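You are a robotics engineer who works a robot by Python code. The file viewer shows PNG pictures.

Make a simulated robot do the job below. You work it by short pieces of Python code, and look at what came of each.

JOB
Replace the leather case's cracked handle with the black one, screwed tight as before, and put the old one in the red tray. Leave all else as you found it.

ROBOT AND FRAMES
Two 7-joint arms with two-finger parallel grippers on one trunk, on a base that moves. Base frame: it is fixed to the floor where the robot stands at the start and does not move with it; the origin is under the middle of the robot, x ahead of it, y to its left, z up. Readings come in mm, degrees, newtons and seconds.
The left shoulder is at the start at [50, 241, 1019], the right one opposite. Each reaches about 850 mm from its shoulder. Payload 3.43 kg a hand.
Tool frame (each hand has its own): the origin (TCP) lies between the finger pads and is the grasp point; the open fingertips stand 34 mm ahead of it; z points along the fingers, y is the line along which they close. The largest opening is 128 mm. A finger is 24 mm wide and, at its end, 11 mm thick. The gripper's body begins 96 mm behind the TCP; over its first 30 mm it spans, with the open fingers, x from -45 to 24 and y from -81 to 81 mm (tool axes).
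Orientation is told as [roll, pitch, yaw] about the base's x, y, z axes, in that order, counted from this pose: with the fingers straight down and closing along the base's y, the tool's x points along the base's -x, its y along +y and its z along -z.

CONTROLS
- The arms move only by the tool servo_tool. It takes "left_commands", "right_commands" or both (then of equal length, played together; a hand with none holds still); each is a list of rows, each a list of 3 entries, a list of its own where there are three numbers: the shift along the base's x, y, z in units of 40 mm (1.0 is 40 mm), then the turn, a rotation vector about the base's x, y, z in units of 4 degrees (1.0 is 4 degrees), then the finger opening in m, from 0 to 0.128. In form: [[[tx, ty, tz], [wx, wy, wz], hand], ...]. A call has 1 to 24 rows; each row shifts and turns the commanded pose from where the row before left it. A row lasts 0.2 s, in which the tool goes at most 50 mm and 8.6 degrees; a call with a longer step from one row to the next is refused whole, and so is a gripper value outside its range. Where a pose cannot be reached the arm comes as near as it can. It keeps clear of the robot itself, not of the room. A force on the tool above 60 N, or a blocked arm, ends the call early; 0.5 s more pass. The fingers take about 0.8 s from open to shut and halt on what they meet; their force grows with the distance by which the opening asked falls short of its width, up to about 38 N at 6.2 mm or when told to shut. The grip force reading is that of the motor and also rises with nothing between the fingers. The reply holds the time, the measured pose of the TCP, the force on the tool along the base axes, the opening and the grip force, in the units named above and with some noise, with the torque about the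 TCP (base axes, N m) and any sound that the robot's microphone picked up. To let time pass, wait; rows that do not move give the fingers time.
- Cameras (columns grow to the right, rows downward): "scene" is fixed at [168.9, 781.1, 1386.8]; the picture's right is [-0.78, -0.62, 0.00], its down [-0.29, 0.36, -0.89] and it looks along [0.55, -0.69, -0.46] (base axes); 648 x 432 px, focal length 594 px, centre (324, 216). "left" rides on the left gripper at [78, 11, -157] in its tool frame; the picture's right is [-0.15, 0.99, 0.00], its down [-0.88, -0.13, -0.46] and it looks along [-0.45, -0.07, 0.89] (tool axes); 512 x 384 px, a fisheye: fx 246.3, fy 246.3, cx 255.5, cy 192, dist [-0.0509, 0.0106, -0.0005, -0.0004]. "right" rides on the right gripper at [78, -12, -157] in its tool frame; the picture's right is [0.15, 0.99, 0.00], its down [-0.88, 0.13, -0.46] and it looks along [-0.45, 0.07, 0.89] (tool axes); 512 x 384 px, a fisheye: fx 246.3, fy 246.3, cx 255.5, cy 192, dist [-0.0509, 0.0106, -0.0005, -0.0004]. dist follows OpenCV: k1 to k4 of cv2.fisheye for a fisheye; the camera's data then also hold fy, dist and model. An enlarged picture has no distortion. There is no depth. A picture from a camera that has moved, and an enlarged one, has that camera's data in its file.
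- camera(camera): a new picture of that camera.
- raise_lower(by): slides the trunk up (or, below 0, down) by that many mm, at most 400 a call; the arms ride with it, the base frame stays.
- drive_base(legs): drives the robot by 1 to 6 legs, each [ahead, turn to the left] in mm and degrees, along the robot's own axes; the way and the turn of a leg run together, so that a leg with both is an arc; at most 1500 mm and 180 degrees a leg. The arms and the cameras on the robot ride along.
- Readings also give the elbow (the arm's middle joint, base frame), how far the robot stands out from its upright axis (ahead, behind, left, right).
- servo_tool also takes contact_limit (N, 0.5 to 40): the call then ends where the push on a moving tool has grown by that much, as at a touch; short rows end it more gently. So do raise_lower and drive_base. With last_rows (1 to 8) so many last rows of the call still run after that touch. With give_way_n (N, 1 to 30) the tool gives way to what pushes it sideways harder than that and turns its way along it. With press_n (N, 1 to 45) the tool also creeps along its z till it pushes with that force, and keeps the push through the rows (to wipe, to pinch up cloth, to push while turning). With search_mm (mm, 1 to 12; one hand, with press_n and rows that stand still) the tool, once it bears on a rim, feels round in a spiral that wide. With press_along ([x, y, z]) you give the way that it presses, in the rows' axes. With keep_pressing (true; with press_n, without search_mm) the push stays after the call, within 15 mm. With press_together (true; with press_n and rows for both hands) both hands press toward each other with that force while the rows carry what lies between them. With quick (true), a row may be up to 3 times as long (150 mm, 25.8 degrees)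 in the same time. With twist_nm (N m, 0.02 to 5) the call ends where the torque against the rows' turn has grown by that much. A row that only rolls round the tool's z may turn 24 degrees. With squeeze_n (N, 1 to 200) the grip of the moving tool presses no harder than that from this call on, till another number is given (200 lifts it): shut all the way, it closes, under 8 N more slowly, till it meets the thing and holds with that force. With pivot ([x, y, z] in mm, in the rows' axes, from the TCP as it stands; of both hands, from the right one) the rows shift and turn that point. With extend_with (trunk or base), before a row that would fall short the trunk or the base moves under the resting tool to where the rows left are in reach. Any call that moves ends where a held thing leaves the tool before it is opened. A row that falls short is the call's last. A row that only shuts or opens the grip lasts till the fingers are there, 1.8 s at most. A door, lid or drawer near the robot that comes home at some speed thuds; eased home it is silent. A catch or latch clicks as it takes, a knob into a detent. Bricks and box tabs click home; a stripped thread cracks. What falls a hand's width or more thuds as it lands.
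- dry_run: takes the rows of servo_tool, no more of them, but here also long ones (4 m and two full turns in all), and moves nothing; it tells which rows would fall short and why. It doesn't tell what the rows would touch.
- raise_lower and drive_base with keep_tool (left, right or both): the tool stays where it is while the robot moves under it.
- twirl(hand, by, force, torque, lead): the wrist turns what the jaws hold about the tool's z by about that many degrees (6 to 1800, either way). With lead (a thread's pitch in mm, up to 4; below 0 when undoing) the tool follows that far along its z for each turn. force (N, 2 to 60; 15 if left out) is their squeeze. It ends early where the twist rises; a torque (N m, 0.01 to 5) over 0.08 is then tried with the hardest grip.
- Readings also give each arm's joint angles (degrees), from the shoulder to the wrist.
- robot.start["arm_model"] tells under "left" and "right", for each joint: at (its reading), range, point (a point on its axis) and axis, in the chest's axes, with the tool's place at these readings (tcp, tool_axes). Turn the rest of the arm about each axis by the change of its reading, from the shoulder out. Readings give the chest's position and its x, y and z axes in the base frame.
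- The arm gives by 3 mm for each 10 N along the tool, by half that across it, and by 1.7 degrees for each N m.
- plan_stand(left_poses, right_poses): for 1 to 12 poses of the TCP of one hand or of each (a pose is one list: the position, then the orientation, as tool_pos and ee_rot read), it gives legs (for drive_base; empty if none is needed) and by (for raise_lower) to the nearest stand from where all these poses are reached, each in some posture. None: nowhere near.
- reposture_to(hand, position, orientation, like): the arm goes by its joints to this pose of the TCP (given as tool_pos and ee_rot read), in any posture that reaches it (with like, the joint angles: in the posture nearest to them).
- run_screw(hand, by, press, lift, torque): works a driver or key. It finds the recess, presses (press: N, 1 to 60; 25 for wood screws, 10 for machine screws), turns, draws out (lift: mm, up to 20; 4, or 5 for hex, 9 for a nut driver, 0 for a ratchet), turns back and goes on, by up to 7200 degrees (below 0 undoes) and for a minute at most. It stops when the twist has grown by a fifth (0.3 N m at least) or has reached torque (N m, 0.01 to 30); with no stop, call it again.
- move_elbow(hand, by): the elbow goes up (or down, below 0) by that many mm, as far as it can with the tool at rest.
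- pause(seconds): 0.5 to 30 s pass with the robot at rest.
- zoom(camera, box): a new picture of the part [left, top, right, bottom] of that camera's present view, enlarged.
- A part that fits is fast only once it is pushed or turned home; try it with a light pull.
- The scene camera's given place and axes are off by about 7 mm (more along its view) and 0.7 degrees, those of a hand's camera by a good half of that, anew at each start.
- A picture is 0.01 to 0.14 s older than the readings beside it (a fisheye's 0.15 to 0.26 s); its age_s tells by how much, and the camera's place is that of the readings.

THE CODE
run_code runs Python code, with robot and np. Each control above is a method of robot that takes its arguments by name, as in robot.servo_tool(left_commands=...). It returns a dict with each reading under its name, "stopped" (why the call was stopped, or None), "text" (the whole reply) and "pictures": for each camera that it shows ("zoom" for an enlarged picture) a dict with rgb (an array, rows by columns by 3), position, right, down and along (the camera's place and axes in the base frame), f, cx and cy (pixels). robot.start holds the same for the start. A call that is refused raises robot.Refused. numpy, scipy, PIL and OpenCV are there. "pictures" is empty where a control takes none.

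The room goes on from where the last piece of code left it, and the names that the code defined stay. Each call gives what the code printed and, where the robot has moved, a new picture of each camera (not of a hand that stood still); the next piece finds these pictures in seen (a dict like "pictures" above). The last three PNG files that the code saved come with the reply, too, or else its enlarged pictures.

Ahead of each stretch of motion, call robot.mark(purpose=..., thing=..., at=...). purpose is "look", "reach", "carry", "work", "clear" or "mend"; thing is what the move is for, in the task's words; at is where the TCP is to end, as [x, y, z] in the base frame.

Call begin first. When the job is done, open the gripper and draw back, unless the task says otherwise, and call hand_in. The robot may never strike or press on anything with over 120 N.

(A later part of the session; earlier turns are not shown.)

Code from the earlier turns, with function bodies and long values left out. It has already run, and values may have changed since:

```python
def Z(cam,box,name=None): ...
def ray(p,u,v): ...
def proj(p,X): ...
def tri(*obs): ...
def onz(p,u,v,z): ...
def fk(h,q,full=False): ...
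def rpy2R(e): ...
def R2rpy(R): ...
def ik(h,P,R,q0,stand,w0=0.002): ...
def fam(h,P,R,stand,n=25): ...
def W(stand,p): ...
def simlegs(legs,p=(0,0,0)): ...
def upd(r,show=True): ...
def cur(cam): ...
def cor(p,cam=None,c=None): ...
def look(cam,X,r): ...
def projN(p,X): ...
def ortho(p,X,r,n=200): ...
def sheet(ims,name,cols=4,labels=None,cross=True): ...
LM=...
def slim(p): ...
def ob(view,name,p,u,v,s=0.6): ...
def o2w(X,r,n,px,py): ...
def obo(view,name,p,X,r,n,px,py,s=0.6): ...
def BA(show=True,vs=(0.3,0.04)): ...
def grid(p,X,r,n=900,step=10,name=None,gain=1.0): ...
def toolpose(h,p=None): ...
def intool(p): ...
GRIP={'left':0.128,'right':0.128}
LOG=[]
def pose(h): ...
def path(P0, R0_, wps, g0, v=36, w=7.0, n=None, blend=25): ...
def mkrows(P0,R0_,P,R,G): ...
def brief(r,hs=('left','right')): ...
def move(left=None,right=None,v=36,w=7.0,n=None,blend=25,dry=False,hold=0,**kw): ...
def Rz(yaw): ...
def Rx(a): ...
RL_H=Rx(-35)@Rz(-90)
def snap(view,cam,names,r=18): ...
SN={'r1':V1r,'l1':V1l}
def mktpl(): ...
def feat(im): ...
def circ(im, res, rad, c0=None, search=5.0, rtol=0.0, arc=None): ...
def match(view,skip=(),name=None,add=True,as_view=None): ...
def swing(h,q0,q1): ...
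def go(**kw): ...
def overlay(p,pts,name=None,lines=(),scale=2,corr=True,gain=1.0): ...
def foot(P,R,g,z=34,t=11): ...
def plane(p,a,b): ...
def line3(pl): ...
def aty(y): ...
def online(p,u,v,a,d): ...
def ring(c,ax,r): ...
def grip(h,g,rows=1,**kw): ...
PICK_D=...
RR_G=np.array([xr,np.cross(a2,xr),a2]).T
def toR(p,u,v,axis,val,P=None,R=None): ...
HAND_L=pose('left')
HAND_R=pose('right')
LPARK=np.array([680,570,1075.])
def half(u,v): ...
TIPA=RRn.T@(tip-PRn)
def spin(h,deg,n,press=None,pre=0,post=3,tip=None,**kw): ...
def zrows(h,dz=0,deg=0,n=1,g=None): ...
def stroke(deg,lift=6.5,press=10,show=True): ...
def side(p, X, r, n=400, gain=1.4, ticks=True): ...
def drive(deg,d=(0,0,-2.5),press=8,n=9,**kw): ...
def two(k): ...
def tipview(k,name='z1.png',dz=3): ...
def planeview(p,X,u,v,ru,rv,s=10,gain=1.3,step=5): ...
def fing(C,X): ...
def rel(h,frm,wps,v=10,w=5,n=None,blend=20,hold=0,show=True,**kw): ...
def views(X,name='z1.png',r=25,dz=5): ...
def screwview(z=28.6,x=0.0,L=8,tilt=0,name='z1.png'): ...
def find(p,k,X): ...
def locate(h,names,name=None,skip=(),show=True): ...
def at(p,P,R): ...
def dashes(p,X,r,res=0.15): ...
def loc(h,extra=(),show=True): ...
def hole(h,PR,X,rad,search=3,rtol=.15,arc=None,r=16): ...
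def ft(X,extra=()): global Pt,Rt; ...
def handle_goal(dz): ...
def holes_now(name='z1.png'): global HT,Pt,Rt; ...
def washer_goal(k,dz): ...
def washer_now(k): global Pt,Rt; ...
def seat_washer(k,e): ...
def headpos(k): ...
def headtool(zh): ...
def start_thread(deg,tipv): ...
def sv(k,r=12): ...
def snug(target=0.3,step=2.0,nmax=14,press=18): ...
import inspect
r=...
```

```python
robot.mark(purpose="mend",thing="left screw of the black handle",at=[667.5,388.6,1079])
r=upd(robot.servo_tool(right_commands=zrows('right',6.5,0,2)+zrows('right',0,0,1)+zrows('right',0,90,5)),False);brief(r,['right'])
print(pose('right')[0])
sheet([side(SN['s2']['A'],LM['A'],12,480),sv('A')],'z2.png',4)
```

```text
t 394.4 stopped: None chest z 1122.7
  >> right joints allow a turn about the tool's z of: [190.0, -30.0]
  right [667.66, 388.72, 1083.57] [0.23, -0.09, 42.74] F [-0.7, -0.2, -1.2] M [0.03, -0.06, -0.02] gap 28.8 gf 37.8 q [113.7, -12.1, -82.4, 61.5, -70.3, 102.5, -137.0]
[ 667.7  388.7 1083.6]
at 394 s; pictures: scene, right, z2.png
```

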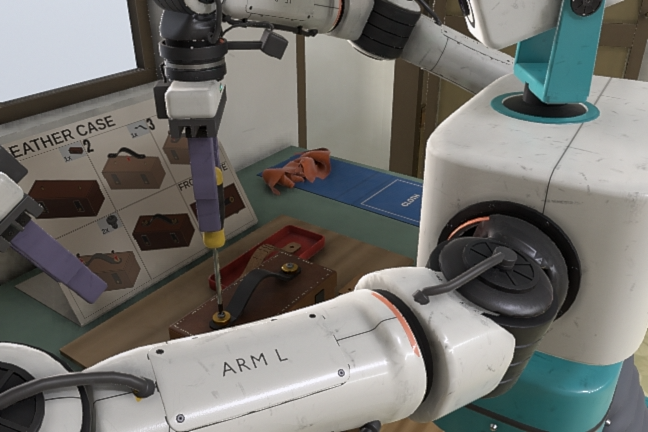

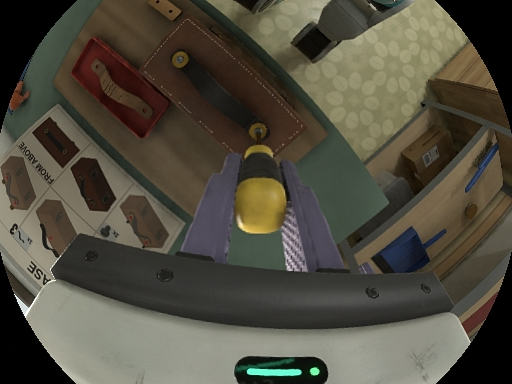

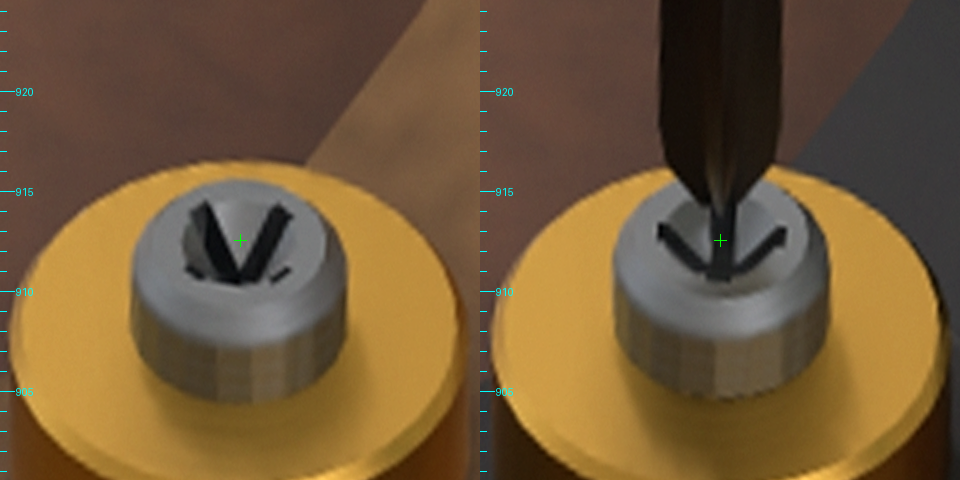

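```python
robot.mark(purpose="work",thing="left screw of the black handle",at=[667.5,388.6,1079])
r=drive(-180,d=(0,0,-3),press=12,keep_pressing=True,twist_nm=0.3)
if not r['stopped'] and abs(r['right_moment'][2])<0.1:
    r=upd(robot.servo_tool(right_commands=zrows('right',0,-30,10)+zrows('right',0,0,2),press_n=20,keep_pressing=True,twist_nm=0.28),False);brief(r,['right'])
sheet([side(SN['s2']['A'],LM['A'],12,480),sv('A')],'z2.png',4)
```

```text
t 397.7 stopped: None chest z 1122.7
  >> right joints allow a turn about the tool's z of: [50.0, -210.0]
  right [666.87, 388.89, 1076.85] [-0.22, 0.15, -137.65] F [0.1, 0.3, 12.6] M [0.07, 0.1, 0.0] gap 28.8 gf 38.1 q [123.8, -12.2, -98.4, 61.9, -53.6, 92.5, 38.5]
t 400.3 stopped: None chest z 1124.3
  >> right joints allow a turn about the tool's z of: [20.0, -240.0]
  right [667.63, 389.99, 1078.38] [0.17, 0.19, -167.55] F [0.1, -0.2, 20.9] M [-0.1, 0.01, 0.04] gap 28.8 gf 38.0 q [126.4, -13.1, -102.2, 61.4, -49.5, 90.8, 66.8]
at 400 s; pictures: scene, right, z2.png
```

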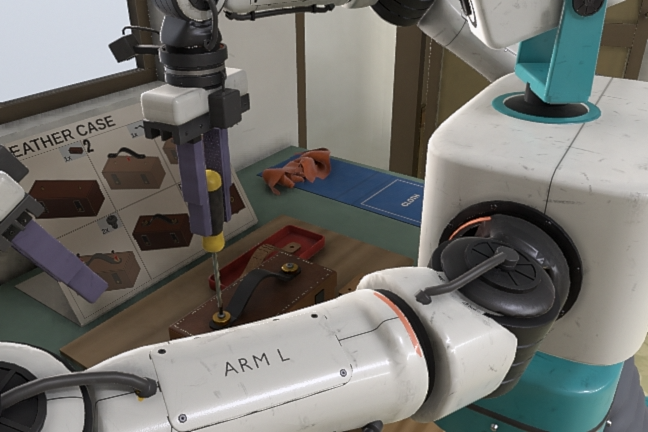

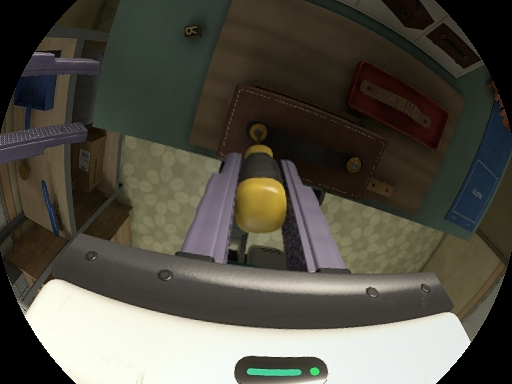

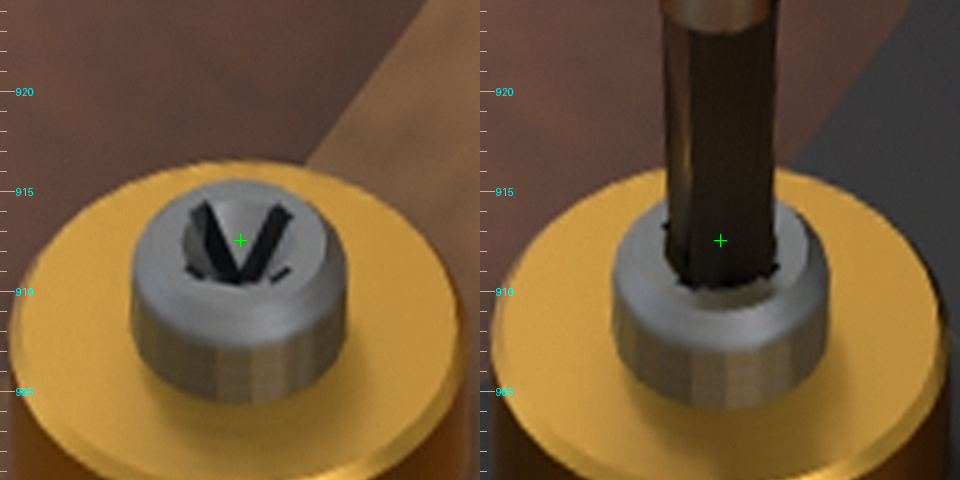

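```python
rows=zrows('right',0,-27,9)+zrows('right',0,0,2)
print(robot.dry_run(right_commands=zrows('right',0,-54,18))['text'])
r=upd(robot.servo_tool(right_commands=rows,press_n=20,keep_pressing=True,twist_nm=0.26),False);brief(r,['right'])
sheet([side(SN['s2']['A'],LM['A'],12,480),sv('A')],'z2.png',4)
```

```text
every row is in reach
t 402.6 stopped: None chest z 1124.3
  >> right joints allow a turn about the tool's z of: [0.0, -270.0]
  right [667.8, 388.45, 1078.62] [0.04, 0.21, 165.5] F [-0.6, -0.7, 19.9] M [-0.12, 0.06, 0.06] gap 28.8 gf 38.2 q [128.7, -13.8, -105.8, 61.3, -45.5, 89.0, 92.0]
at 403 s; pictures: scene, right, z2.png
```

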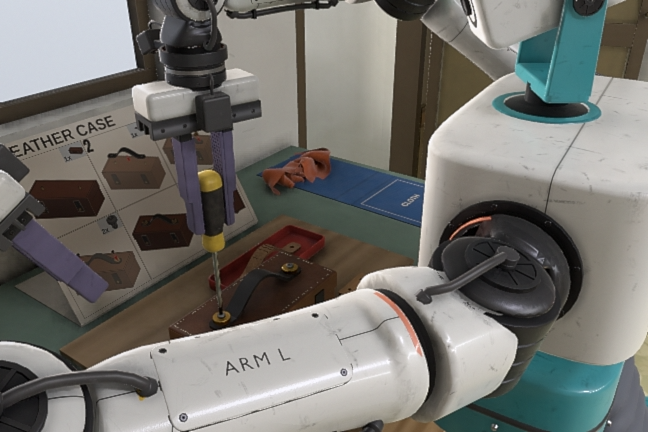

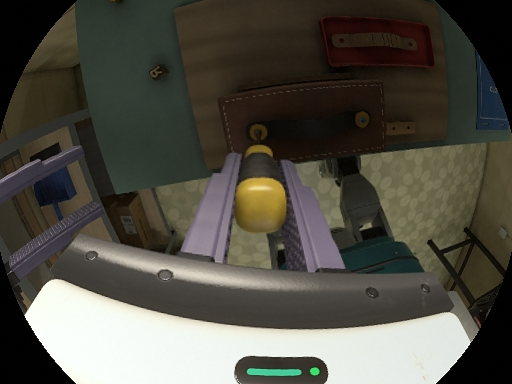

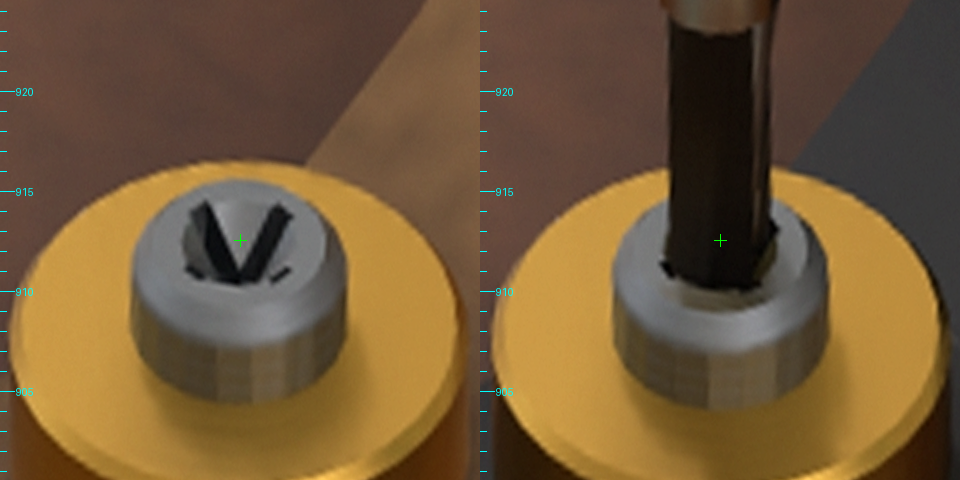

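```python
rows=zrows('right',0,-24,8)+zrows('right',0,0,2)
d=robot.dry_run(right_commands=rows)['text'];print(d)
if 'every row' in d:
    r=upd(robot.servo_tool(right_commands=rows,press_n=20,keep_pressing=True,twist_nm=0.26),False);brief(r,['right'])
    sheet([side(SN['s2']['A'],LM['A'],12,480),sv('A'),sv('B')],'z2.png',4)
```

```text
every row is in reach
t 405.6 stopped: None chest z 1122.7
  >> right joints allow a turn about the tool's z of: [0.0, -290.0]
  right [666.91, 388.88, 1077.91] [-0.18, 0.26, 141.66] F [-0.8, 0.6, 17.5] M [-0.09, 0.03, 0.14] gap 28.8 gf 38.5 q [130.2, -14.0, -107.7, 61.6, -43.1, 88.0, 114.9]
at 406 s; pictures: scene, right, z2.png
```

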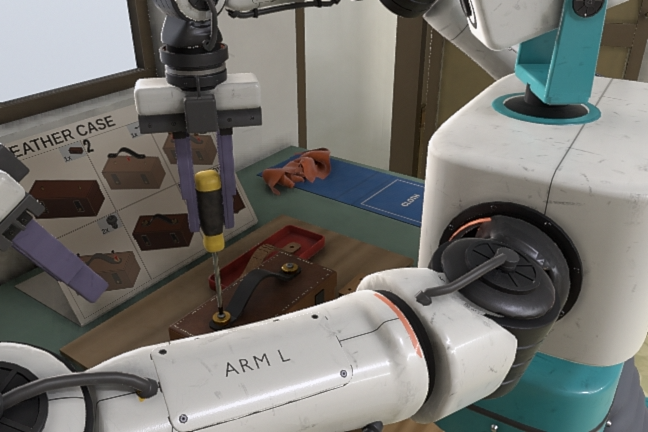

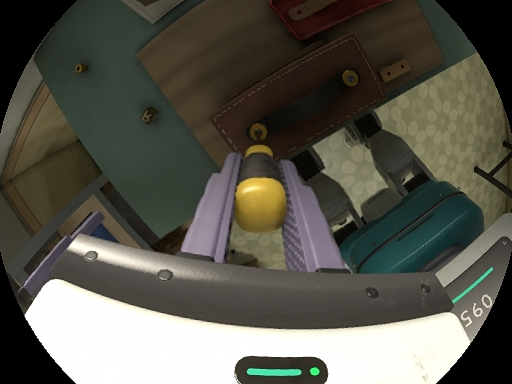

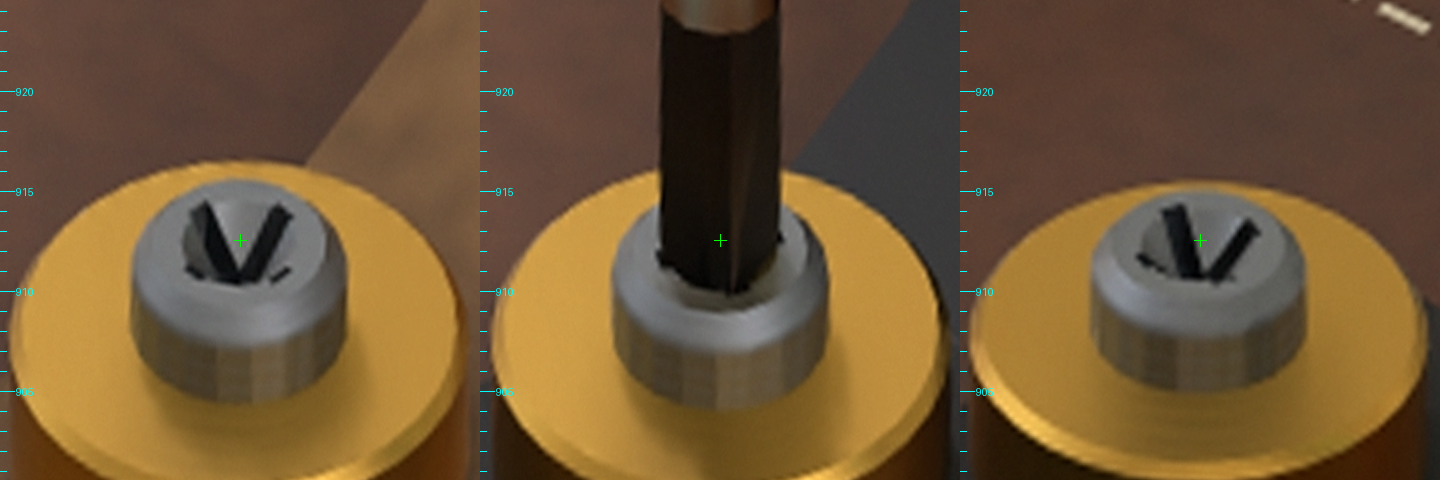

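```python
r=robot.camera(camera='right');print(r['text'][:1500])
for d in (9,15,21,27):
    print(d,robot.dry_run(right_commands=zrows('right',0,-d,d//3))['text'][:300])
print(robot.start['arm_model']['right'])
```

```text
taken
9 every row is in reach
15 every row is in reach
21 every row is in reach
27 every row is in reach
{'at': [133.13, -3.94, -81.58, 56.62, -53.65, 115.16, -107.75], 'range': [[-66.0, 170.0], [-23.0, 147.0], [-147.0, 147.0], [2.0, 144.0], [-164.0, 164.0], [-115.0, 115.0], [-172.0, 172.0]], 'point': [[50.0, -176.8, 0.0], [50.0, -241.2, 0.0], [117.7, -234.8, 63.4], [272.7, -200.1, 212.7], [313.0, -127.1, 264.3], [369.2, 48.7, 351.1], [369.2, 48.7, 296.1]], 'axis': [[0.0, -1.0, 0.0], [0.6837, 0.0, -0.7298], [0.728, 0.0686, 0.6821], [-0.669, -0.146, 0.7288], [0.2756, 0.8618, 0.4257], [-0.9525, 0.3046, 0.0], [0.0002, 0.0006, -1.0]], 'slides': [False, False, False, False, False, False, False], 'tcp': [369.2, 48.8, 115.1], 'tool_axes': [[-1.0, -0.0002, -0.0002], [-0.0002, 1.0, 0.0006], [0.0002, 0.0006, -1.0]]}
at 406 s; pictures: scene
```

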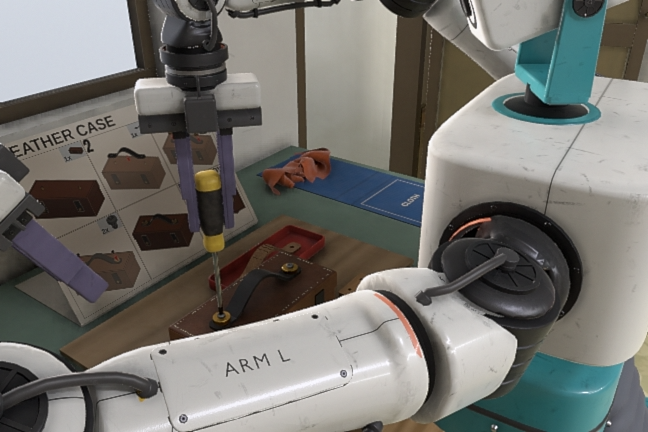

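```python
rows=zrows('right',0,-12,4)+zrows('right',0,0,3)
r=upd(robot.servo_tool(right_commands=rows,press_n=20,keep_pressing=True,twist_nm=0.22),False);brief(r,['right'])
sheet([side(SN['s2']['A'],LM['A'],12,480),sv('A'),sv('B')],'z2.png',4)
```

```text
t 406.6 stopped: stopped in row 3 (right hand): the torque grew by the amount asked; the commanded pose is now the measured one chest z 1123.4
  >> right joints allow a turn about the tool's z of: [0.0, -300.0]
  >> stopped in row 3 (right hand): the torque grew by the amount asked; the commanded pose is now the measured one
  right [667.19, 389.97, 1079.26] [0.05, 0.11, 138.55] F [-0.5, -0.5, 0.2] M [-0.09, 0.0, 0.01] gap 28.8 gf 38.0 q [130.3, -14.2, -107.9, 61.3, -42.7, 88.1, 117.8]
at 407 s; pictures: scene, right, z2.png
```

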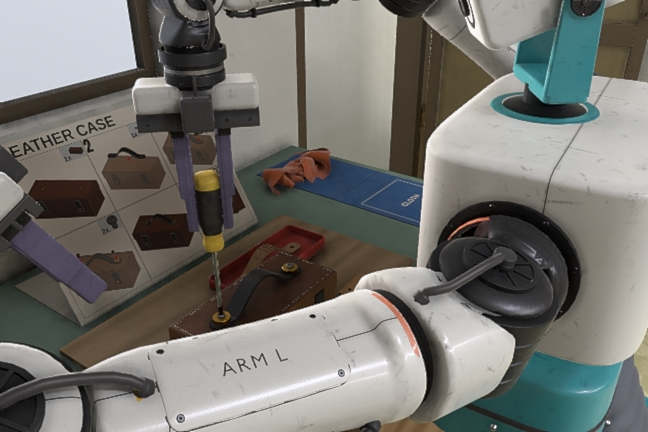

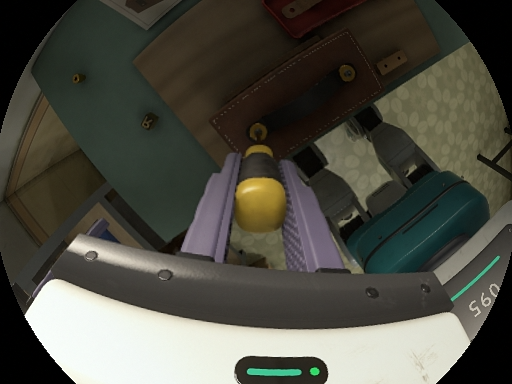

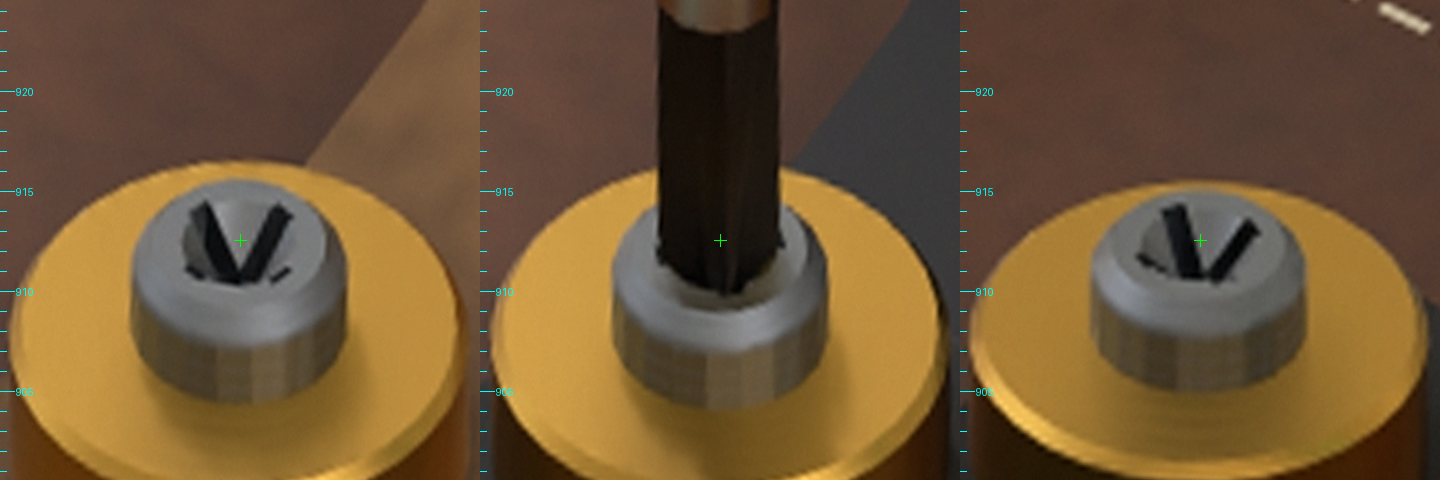

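```python
rows=zrows('right',-3,0,1)+zrows('right',0,0,2)+zrows('right',0,-6,2)+zrows('right',0,0,1)
r=upd(robot.servo_tool(right_commands=rows,press_n=20,keep_pressing=True,twist_nm=0.45),False);brief(r,['right'])
sheet([side(SN['s2']['A'],LM['A'],12,480),sv('A'),sv('B')],'z2.png',4)
```

```text
t 408.1 stopped: None chest z 1123.8
  >> right joints allow a turn about the tool's z of: [0.0, -300.0]
  right [666.29, 389.08, 1079.45] [-0.12, -0.13, 133.13] F [-0.2, -0.8, 17.6] M [-0.16, 0.11, 0.29] gap 28.8 gf 37.4 q [130.7, -13.9, -108.7, 61.8, -42.0, 87.2, 122.8]
at 408 s; pictures: scene, right, z2.png
```

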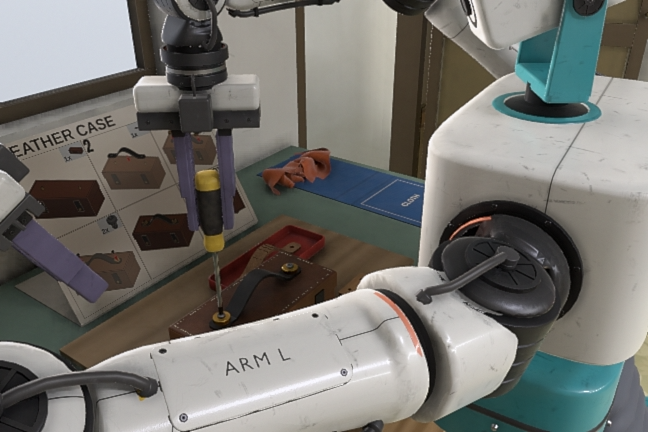

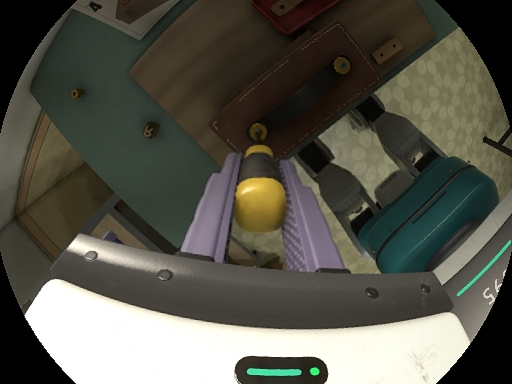

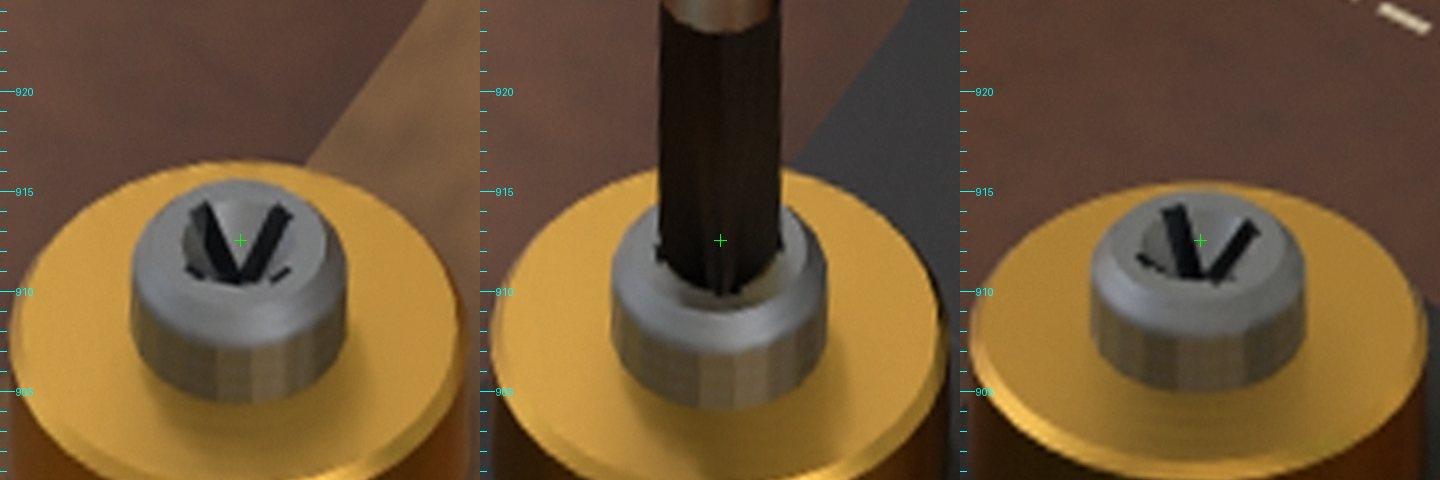

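```python
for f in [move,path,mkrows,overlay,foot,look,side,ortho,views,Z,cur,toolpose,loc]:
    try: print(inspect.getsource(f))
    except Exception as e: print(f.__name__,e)
np.set_printoptions(precision=3,suppress=True)
print(HAND_L,HAND_R,PICK_D,RL_H,RR_G,LPARK,GRIP,sep='\n')
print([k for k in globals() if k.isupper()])
```

```text
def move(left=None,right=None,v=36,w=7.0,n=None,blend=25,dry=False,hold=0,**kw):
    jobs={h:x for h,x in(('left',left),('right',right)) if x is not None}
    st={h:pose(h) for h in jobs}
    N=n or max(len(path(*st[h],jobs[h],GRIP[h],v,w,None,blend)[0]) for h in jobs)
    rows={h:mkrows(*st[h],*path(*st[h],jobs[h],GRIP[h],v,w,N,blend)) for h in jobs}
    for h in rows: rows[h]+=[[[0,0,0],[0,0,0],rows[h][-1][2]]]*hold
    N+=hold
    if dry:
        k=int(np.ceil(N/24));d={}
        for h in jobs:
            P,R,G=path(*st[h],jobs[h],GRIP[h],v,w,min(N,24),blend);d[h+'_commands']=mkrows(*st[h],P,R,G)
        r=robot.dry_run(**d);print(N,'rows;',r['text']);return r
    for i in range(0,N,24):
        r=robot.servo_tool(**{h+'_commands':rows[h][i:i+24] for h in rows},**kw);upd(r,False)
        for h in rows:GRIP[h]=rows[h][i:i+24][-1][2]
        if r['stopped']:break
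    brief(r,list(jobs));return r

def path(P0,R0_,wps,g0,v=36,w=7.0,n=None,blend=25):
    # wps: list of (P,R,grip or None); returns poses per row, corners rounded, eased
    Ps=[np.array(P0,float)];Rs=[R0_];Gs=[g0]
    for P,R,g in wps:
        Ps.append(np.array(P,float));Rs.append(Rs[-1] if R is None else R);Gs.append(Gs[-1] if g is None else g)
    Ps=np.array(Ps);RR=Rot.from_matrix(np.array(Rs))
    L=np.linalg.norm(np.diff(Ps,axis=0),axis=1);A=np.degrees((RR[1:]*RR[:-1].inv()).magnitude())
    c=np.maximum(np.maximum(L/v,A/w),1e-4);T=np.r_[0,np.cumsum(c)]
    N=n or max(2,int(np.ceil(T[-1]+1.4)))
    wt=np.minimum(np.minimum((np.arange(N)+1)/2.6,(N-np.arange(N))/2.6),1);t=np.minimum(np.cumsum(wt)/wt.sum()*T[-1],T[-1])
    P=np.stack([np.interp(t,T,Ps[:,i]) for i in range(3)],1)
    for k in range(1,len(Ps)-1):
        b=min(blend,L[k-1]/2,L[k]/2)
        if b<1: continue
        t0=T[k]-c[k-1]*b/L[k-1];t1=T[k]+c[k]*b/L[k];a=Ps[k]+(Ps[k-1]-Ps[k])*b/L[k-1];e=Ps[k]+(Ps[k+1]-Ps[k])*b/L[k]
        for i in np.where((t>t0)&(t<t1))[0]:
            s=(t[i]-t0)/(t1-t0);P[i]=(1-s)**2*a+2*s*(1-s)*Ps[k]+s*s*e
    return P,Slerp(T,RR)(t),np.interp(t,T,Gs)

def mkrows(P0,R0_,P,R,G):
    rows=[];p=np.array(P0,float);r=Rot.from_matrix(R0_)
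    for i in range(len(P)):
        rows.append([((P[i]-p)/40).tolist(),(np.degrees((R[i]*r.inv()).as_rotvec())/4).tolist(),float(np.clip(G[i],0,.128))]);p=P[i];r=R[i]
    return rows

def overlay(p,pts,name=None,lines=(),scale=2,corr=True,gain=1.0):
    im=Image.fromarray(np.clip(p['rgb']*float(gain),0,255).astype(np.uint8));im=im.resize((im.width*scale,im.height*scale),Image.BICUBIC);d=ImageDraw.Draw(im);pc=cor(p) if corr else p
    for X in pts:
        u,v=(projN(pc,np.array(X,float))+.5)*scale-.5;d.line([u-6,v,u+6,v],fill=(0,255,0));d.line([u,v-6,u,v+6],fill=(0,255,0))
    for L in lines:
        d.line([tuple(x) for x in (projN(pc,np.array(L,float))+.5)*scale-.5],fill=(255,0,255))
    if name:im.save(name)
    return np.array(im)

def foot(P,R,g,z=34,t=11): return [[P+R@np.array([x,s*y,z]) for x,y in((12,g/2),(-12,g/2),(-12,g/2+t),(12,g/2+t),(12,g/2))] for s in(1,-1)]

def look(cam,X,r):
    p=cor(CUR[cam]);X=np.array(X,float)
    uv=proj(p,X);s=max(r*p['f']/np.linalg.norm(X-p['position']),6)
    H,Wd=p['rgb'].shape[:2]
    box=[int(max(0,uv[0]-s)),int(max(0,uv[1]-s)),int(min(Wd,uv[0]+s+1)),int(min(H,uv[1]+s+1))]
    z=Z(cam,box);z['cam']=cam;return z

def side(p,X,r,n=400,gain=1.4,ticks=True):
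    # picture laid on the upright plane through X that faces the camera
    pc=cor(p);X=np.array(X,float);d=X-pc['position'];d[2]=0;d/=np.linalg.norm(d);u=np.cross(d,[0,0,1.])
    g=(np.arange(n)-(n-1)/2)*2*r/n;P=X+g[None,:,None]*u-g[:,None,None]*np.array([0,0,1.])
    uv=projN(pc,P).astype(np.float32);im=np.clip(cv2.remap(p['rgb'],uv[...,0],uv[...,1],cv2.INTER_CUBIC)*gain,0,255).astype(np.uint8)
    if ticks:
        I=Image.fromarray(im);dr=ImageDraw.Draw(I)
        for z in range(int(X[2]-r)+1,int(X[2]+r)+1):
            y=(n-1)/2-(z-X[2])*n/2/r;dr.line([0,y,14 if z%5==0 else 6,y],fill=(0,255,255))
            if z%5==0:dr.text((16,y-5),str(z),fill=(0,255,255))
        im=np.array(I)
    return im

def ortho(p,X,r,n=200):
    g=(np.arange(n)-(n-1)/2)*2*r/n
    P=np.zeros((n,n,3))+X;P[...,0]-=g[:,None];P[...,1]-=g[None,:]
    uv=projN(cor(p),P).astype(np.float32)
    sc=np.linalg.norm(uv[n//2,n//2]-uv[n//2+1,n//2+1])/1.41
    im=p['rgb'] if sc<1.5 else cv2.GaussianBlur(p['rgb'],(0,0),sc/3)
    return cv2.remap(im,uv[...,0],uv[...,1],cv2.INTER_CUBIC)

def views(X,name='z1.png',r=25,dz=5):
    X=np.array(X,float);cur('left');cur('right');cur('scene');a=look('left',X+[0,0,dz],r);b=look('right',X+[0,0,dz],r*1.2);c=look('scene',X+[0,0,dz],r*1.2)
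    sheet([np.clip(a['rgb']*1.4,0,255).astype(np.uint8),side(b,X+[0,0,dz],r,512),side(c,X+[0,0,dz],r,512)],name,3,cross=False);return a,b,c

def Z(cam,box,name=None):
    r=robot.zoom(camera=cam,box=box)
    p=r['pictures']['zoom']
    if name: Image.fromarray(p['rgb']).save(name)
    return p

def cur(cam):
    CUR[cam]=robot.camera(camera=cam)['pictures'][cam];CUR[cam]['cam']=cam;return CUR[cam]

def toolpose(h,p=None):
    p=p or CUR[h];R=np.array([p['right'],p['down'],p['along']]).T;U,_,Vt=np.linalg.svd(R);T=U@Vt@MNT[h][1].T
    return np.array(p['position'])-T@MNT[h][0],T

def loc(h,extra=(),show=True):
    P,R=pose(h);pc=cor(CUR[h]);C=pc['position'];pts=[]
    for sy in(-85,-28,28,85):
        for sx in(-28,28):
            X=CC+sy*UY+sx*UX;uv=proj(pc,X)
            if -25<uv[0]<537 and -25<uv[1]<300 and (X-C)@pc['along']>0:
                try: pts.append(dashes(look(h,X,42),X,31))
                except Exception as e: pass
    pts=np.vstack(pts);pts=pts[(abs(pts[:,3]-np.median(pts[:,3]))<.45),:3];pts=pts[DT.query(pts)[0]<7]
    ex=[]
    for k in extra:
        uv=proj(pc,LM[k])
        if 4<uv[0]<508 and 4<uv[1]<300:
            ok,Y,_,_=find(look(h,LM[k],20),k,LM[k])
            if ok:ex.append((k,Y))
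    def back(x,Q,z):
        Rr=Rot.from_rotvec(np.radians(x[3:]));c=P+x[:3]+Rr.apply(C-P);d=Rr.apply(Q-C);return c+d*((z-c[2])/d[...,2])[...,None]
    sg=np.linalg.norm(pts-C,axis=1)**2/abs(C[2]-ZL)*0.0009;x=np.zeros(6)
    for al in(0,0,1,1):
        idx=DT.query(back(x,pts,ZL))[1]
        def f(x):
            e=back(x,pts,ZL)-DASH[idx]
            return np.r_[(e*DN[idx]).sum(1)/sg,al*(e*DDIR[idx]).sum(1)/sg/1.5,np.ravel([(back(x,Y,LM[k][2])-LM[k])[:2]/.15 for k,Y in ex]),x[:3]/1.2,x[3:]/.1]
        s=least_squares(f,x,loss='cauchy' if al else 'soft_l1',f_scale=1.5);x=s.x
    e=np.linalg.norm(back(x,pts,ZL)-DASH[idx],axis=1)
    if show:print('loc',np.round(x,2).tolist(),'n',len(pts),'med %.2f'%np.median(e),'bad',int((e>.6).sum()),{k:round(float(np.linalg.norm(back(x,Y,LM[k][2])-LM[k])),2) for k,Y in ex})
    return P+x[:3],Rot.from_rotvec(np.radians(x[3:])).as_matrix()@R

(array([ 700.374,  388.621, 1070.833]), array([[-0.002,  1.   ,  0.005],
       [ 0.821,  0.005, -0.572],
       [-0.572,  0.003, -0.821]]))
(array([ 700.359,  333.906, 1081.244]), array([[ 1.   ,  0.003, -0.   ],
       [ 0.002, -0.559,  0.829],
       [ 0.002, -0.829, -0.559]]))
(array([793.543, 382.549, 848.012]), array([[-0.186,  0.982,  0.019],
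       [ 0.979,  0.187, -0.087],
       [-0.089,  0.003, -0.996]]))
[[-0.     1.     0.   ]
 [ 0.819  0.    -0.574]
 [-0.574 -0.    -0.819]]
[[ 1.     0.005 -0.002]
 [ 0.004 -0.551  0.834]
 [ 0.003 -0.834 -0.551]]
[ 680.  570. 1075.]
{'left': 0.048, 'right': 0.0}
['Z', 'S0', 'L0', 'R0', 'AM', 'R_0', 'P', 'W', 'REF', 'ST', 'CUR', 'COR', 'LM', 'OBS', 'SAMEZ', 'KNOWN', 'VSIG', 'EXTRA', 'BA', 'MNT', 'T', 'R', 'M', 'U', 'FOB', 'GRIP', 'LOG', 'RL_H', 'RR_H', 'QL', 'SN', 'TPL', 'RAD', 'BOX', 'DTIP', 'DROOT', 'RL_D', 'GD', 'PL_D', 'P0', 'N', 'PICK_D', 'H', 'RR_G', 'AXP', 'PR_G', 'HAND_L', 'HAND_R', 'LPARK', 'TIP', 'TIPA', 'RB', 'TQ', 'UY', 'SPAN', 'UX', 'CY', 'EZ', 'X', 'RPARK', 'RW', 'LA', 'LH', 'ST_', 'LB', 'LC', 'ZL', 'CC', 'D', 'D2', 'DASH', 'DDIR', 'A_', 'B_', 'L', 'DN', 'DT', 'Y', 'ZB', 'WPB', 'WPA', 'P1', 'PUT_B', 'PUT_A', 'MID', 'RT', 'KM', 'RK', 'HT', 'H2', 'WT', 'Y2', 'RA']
at 408 s; pictures: none, as the robot has not moved
```

```python
robot.mark(purpose="clear",thing="left screw of the black handle",at=[667,389,1100])
r=upd(robot.servo_tool(right_commands=zrows('right',3,2,1)+zrows('right',28,0,2)),False);brief(r,['right'])
assert not r['stopped'] and abs(r['right_contact_force'][2])<3.5 and pose('right')[0][2]>1092
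PRE=HAND_L[0]-65*RL_H[:,2]
robot.mark(purpose="carry",thing="screwdriver",at=HAND_R[0].round(1).tolist())
r=go(right=[(HAND_R[0],HAND_R[1],None)],left=[(PRE,RL_H,0.048)],hold=2)
sheet([side(SN['s2']['A'],LM['A'],12,480),sv('A'),side(SN['s2']['B'],LM['B'],12,480),sv('B')],'z2.png',4)
```

```text
t 409.2 stopped: None chest z 1124.4
  >> right joints allow a turn about the tool's z of: [0.0, -300.0]
  right [667.71, 389.87, 1100.33] [-0.14, 0.1, 134.51] F [0.2, 0.0, -0.5] M [-0.02, 0.01, -0.04] gap 28.8 gf 38.3 q [129.0, -13.8, -102.7, 58.5, -46.8, 92.7, 122.7]
12 rows; every row is in reach
t 412.0 stopped: None chest z 1124.4
  >> left joints allow a turn about the tool's z of: [130.0, -240.0]
  >> right joints allow a turn about the tool's z of: [180.0, -250.0]
  left [698.88, 426.26, 1122.92] [-0.13, -35.06, -89.8] F [0.4, 0.5, -0.2] M [0.04, -0.02, -0.01] gap 48.7 gf 0.0 q [106.3, 50.5, -77.6, 91.1, 129.5, -91.8, -47.4]
  right [701.05, 332.49, 1080.14] [-56.39, 0.29, -179.85] F [1.2, -0.2, -0.8] M [-0.04, 0.03, 0.0] gap 28.8 gf 38.1 q [104.8, 37.2, -91.0, 111.1, -66.1, 37.5, 77.5]
at 412 s; pictures: scene, right, left, z2.png
```

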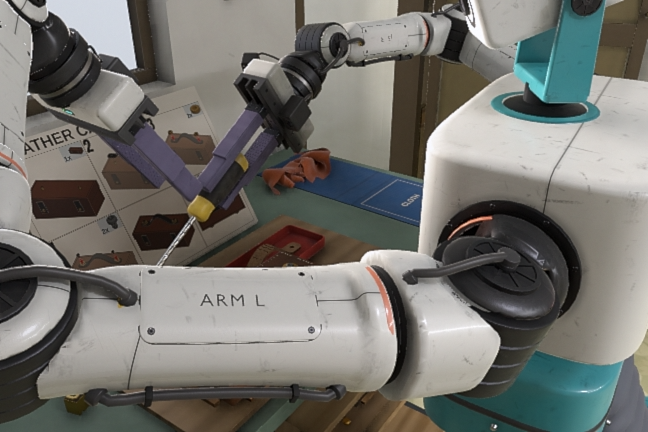

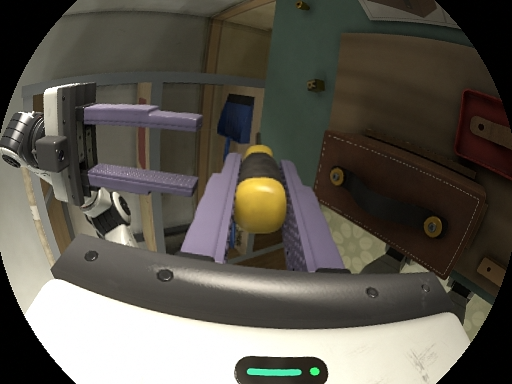

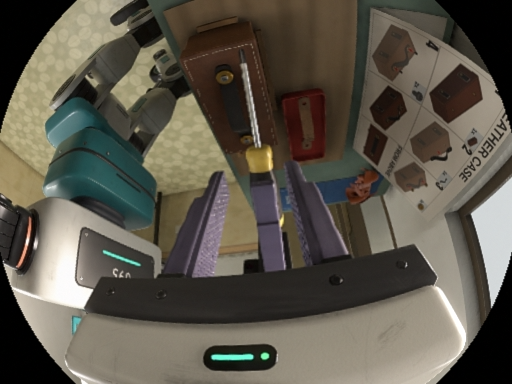

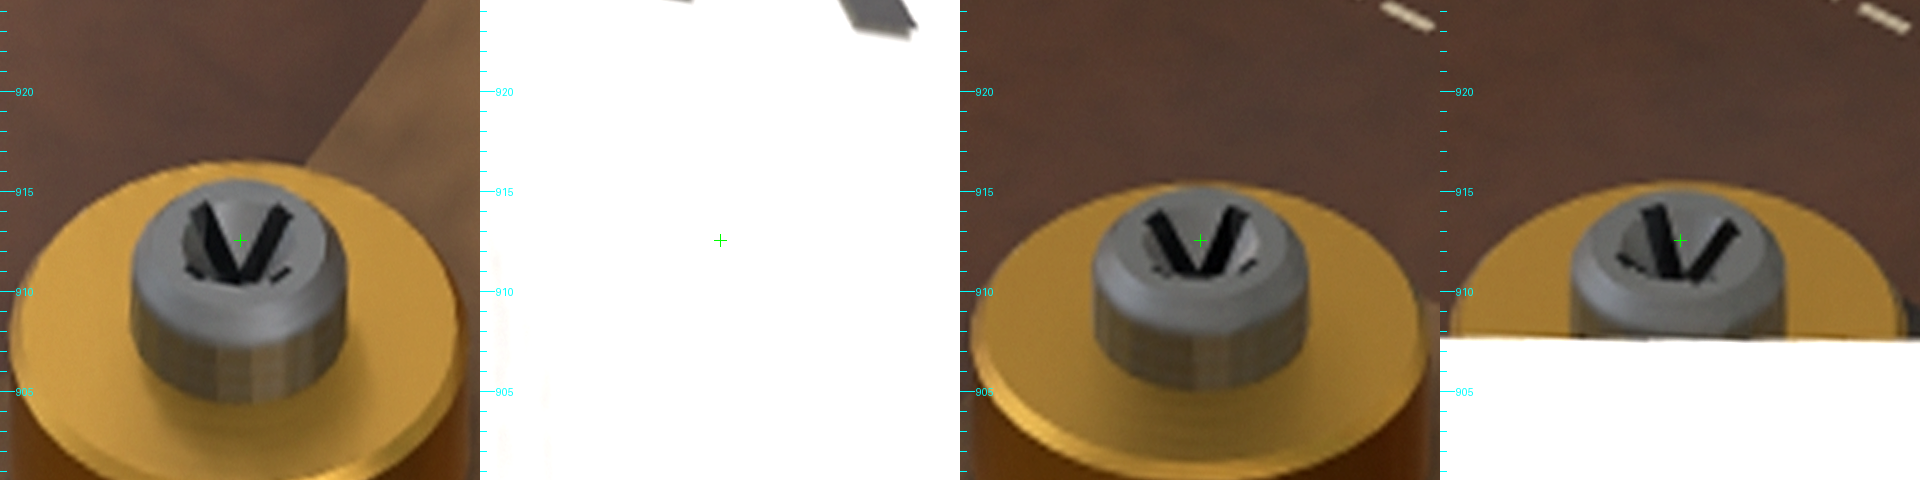

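```python
PR,RR_=pose('right');PL,RL_=pose('left');cur('scene')
axp=lambda s:PR+RR_@np.array([-.2,-.2,s])
col=axp(51.5);TG=col-22.5*RL_H[:,2];print(col,TG,HAND_L[0])
def pads(P,R,g): return [[P+R@np.array([x,s*g/2,z]) for x,z in((12,34),(-12,34),(-12,0),(12,0),(12,34))] for s in(1,-1)]
a=look('left',col,45);b=look('scene',col,60);c=look('right',PL+RL_[:,2]*50,70)
band=[[col+RL_H@np.array([x,y,0]) for x,y in((12,24),(-12,24),(-12,-24),(12,-24),(12,24))]]
overlay(a,[axp(s) for s in(34,51.5,70,90)],'z1.png',band)
overlay(b,[axp(s) for s in(0,34,51.5,70,90)],'z2.png',pads(TG,RL_H,26)+pads(PL,RL_,48.7))
overlay(c,[axp(51.5)],'z3.png',pads(TG,RL_H,48)+pads(PL,RL_,48.7));
```

```text
[ 700.876  375.494 1051.797] [ 700.876  388.399 1070.228] [ 700.374  388.621 1070.833]
at 412 s; pictures: z1.png, z2.png, z3.png
```

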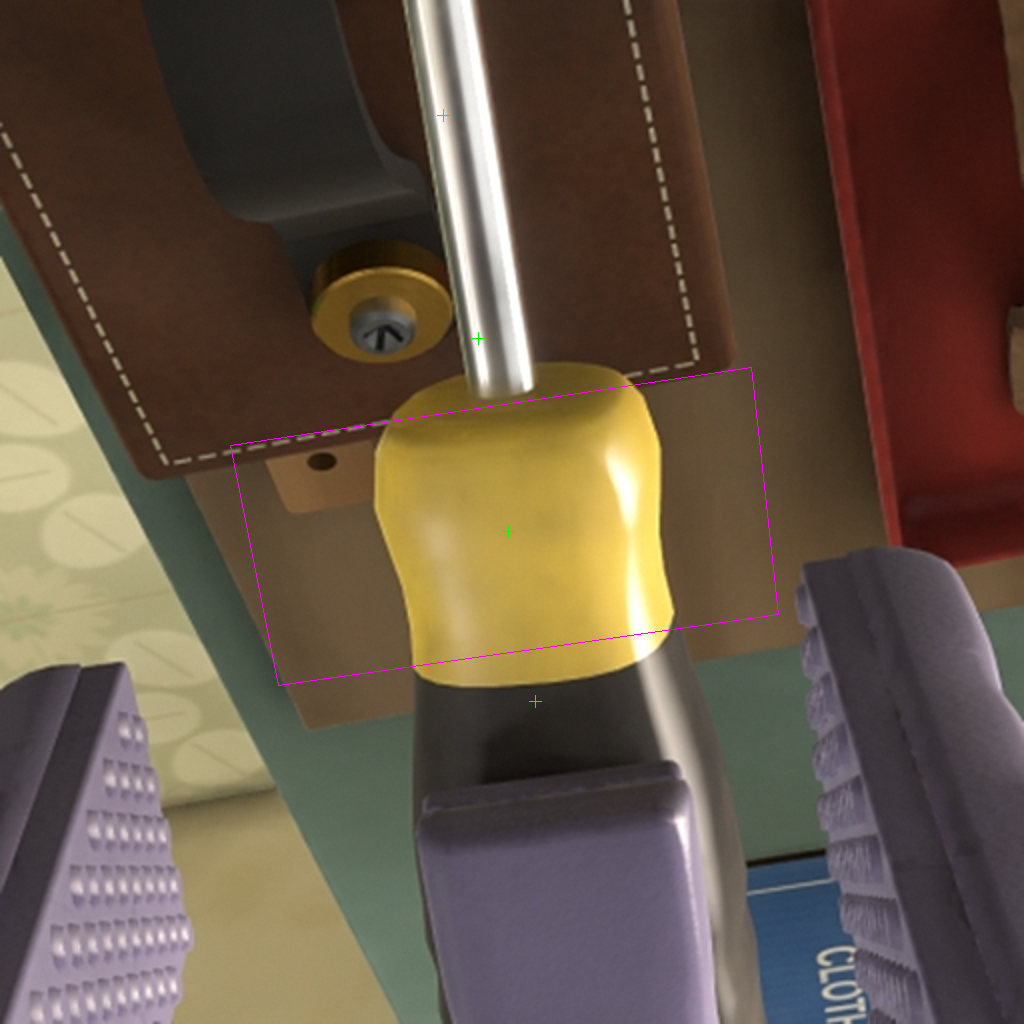

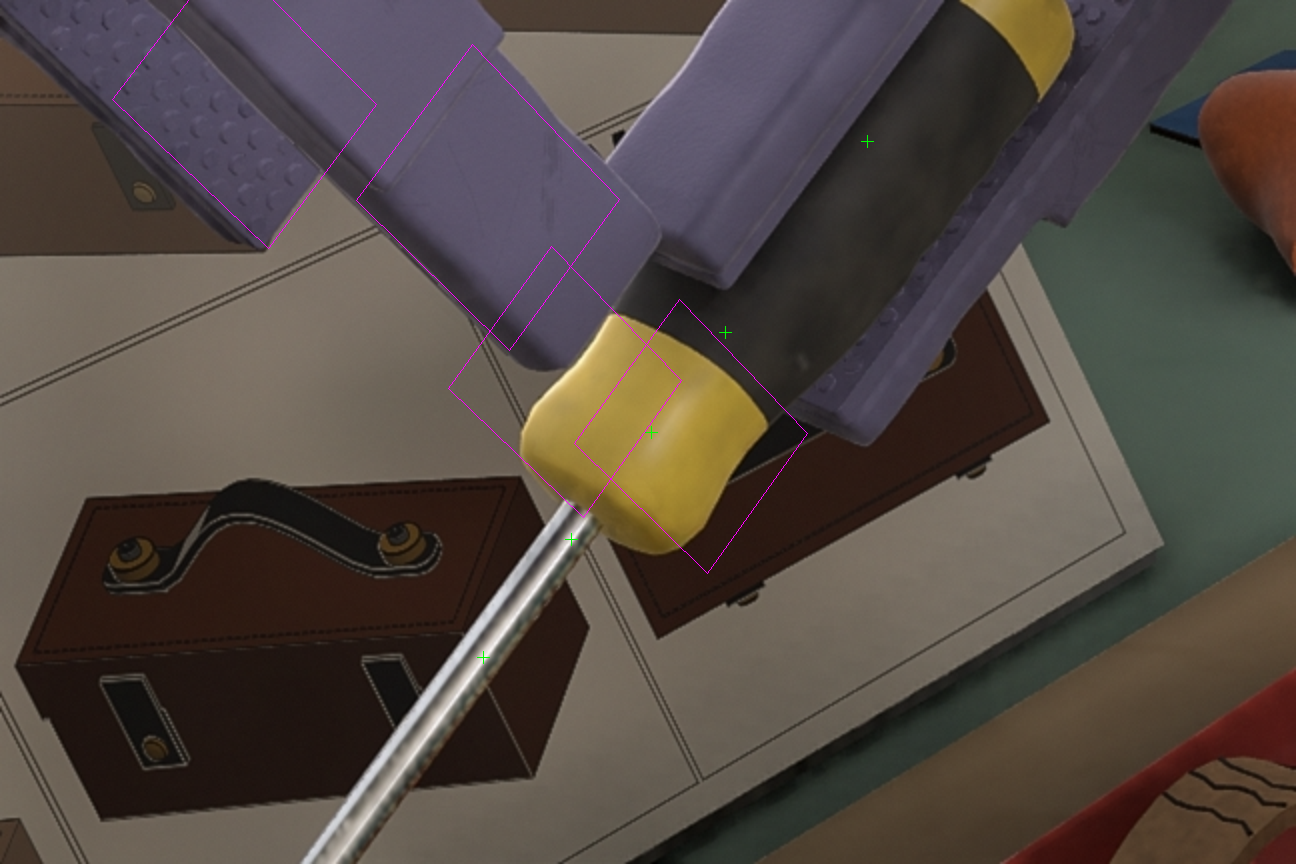

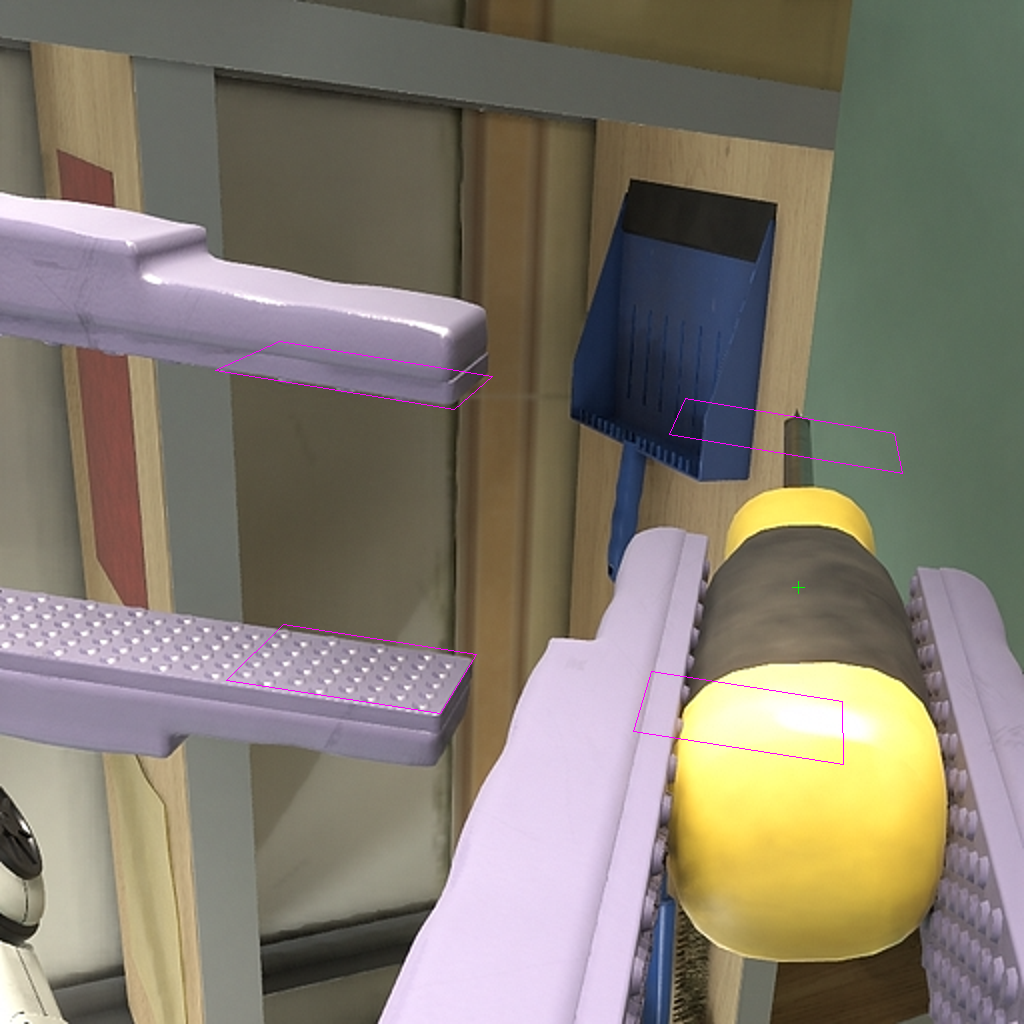

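```python
TG=axp(51.0)-22.5*RL_H[:,2]+[0.5,0,0]
robot.mark(purpose="reach",thing="screwdriver",at=TG.round(1).tolist())
r=rel('left',(PL,RL_),[(TG,RL_H,0.042)],v=18,hold=1)
F=np.array(r['left_contact_force']);print(r['right_contact_force'])
if np.linalg.norm(F)<3 and np.linalg.norm(pose('left')[0]-TG)<3.5:
    r=grip('left',0.0,squeeze_n=200);brief(r,['right'])
cur('left');cur('scene');cur('right')
overlay(look('left',col,45),[],'z1.png',scale=1);overlay(look('scene',col,60),[],'z2.png',scale=1);
```

```text
t 413.5 stopped: None chest z 1122.6
  >> left joints allow a turn about the tool's z of: [130.0, -240.0]
  left [704.43, 388.49, 1071.17] [-0.33, -34.95, -89.61] F [0.6, 0.4, -0.9] M [0.01, 0.0, 0.02] gap 42.7 gf 0.0 q [102.2, 49.1, -80.7, 97.5, 126.0, -82.7, -45.3]
[0.2, -1.0, -1.1]
t 414.5 stopped: None chest z 1122.6
  >> left joints allow a turn about the tool's z of: [130.0, -240.0]
  left [702.58, 386.83, 1069.8] [-0.32, -34.96, -89.86] F [0.3, -0.6, 0.1] M [0.0, 0.0, 0.14] gap 26.3 gf 38.0 q [102.1, 48.9, -80.7, 97.2, 126.1, -82.9, -45.6]
t 414.5 stopped: None chest z 1122.6
  >> left joints allow a turn about the tool's z of: [130.0, -240.0]
  right [702.14, 332.97, 1080.18] [-56.28, 0.14, 179.73] F [0.2, -0.4, -0.5] M [-0.07, 0.0, -0.15] gap 28.8 gf 38.2 q [105.0, 37.2, -91.2, 111.2, -66.3, 37.4, 78.0]
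at 415 s; pictures: scene, left, z1.png, z2.png
```

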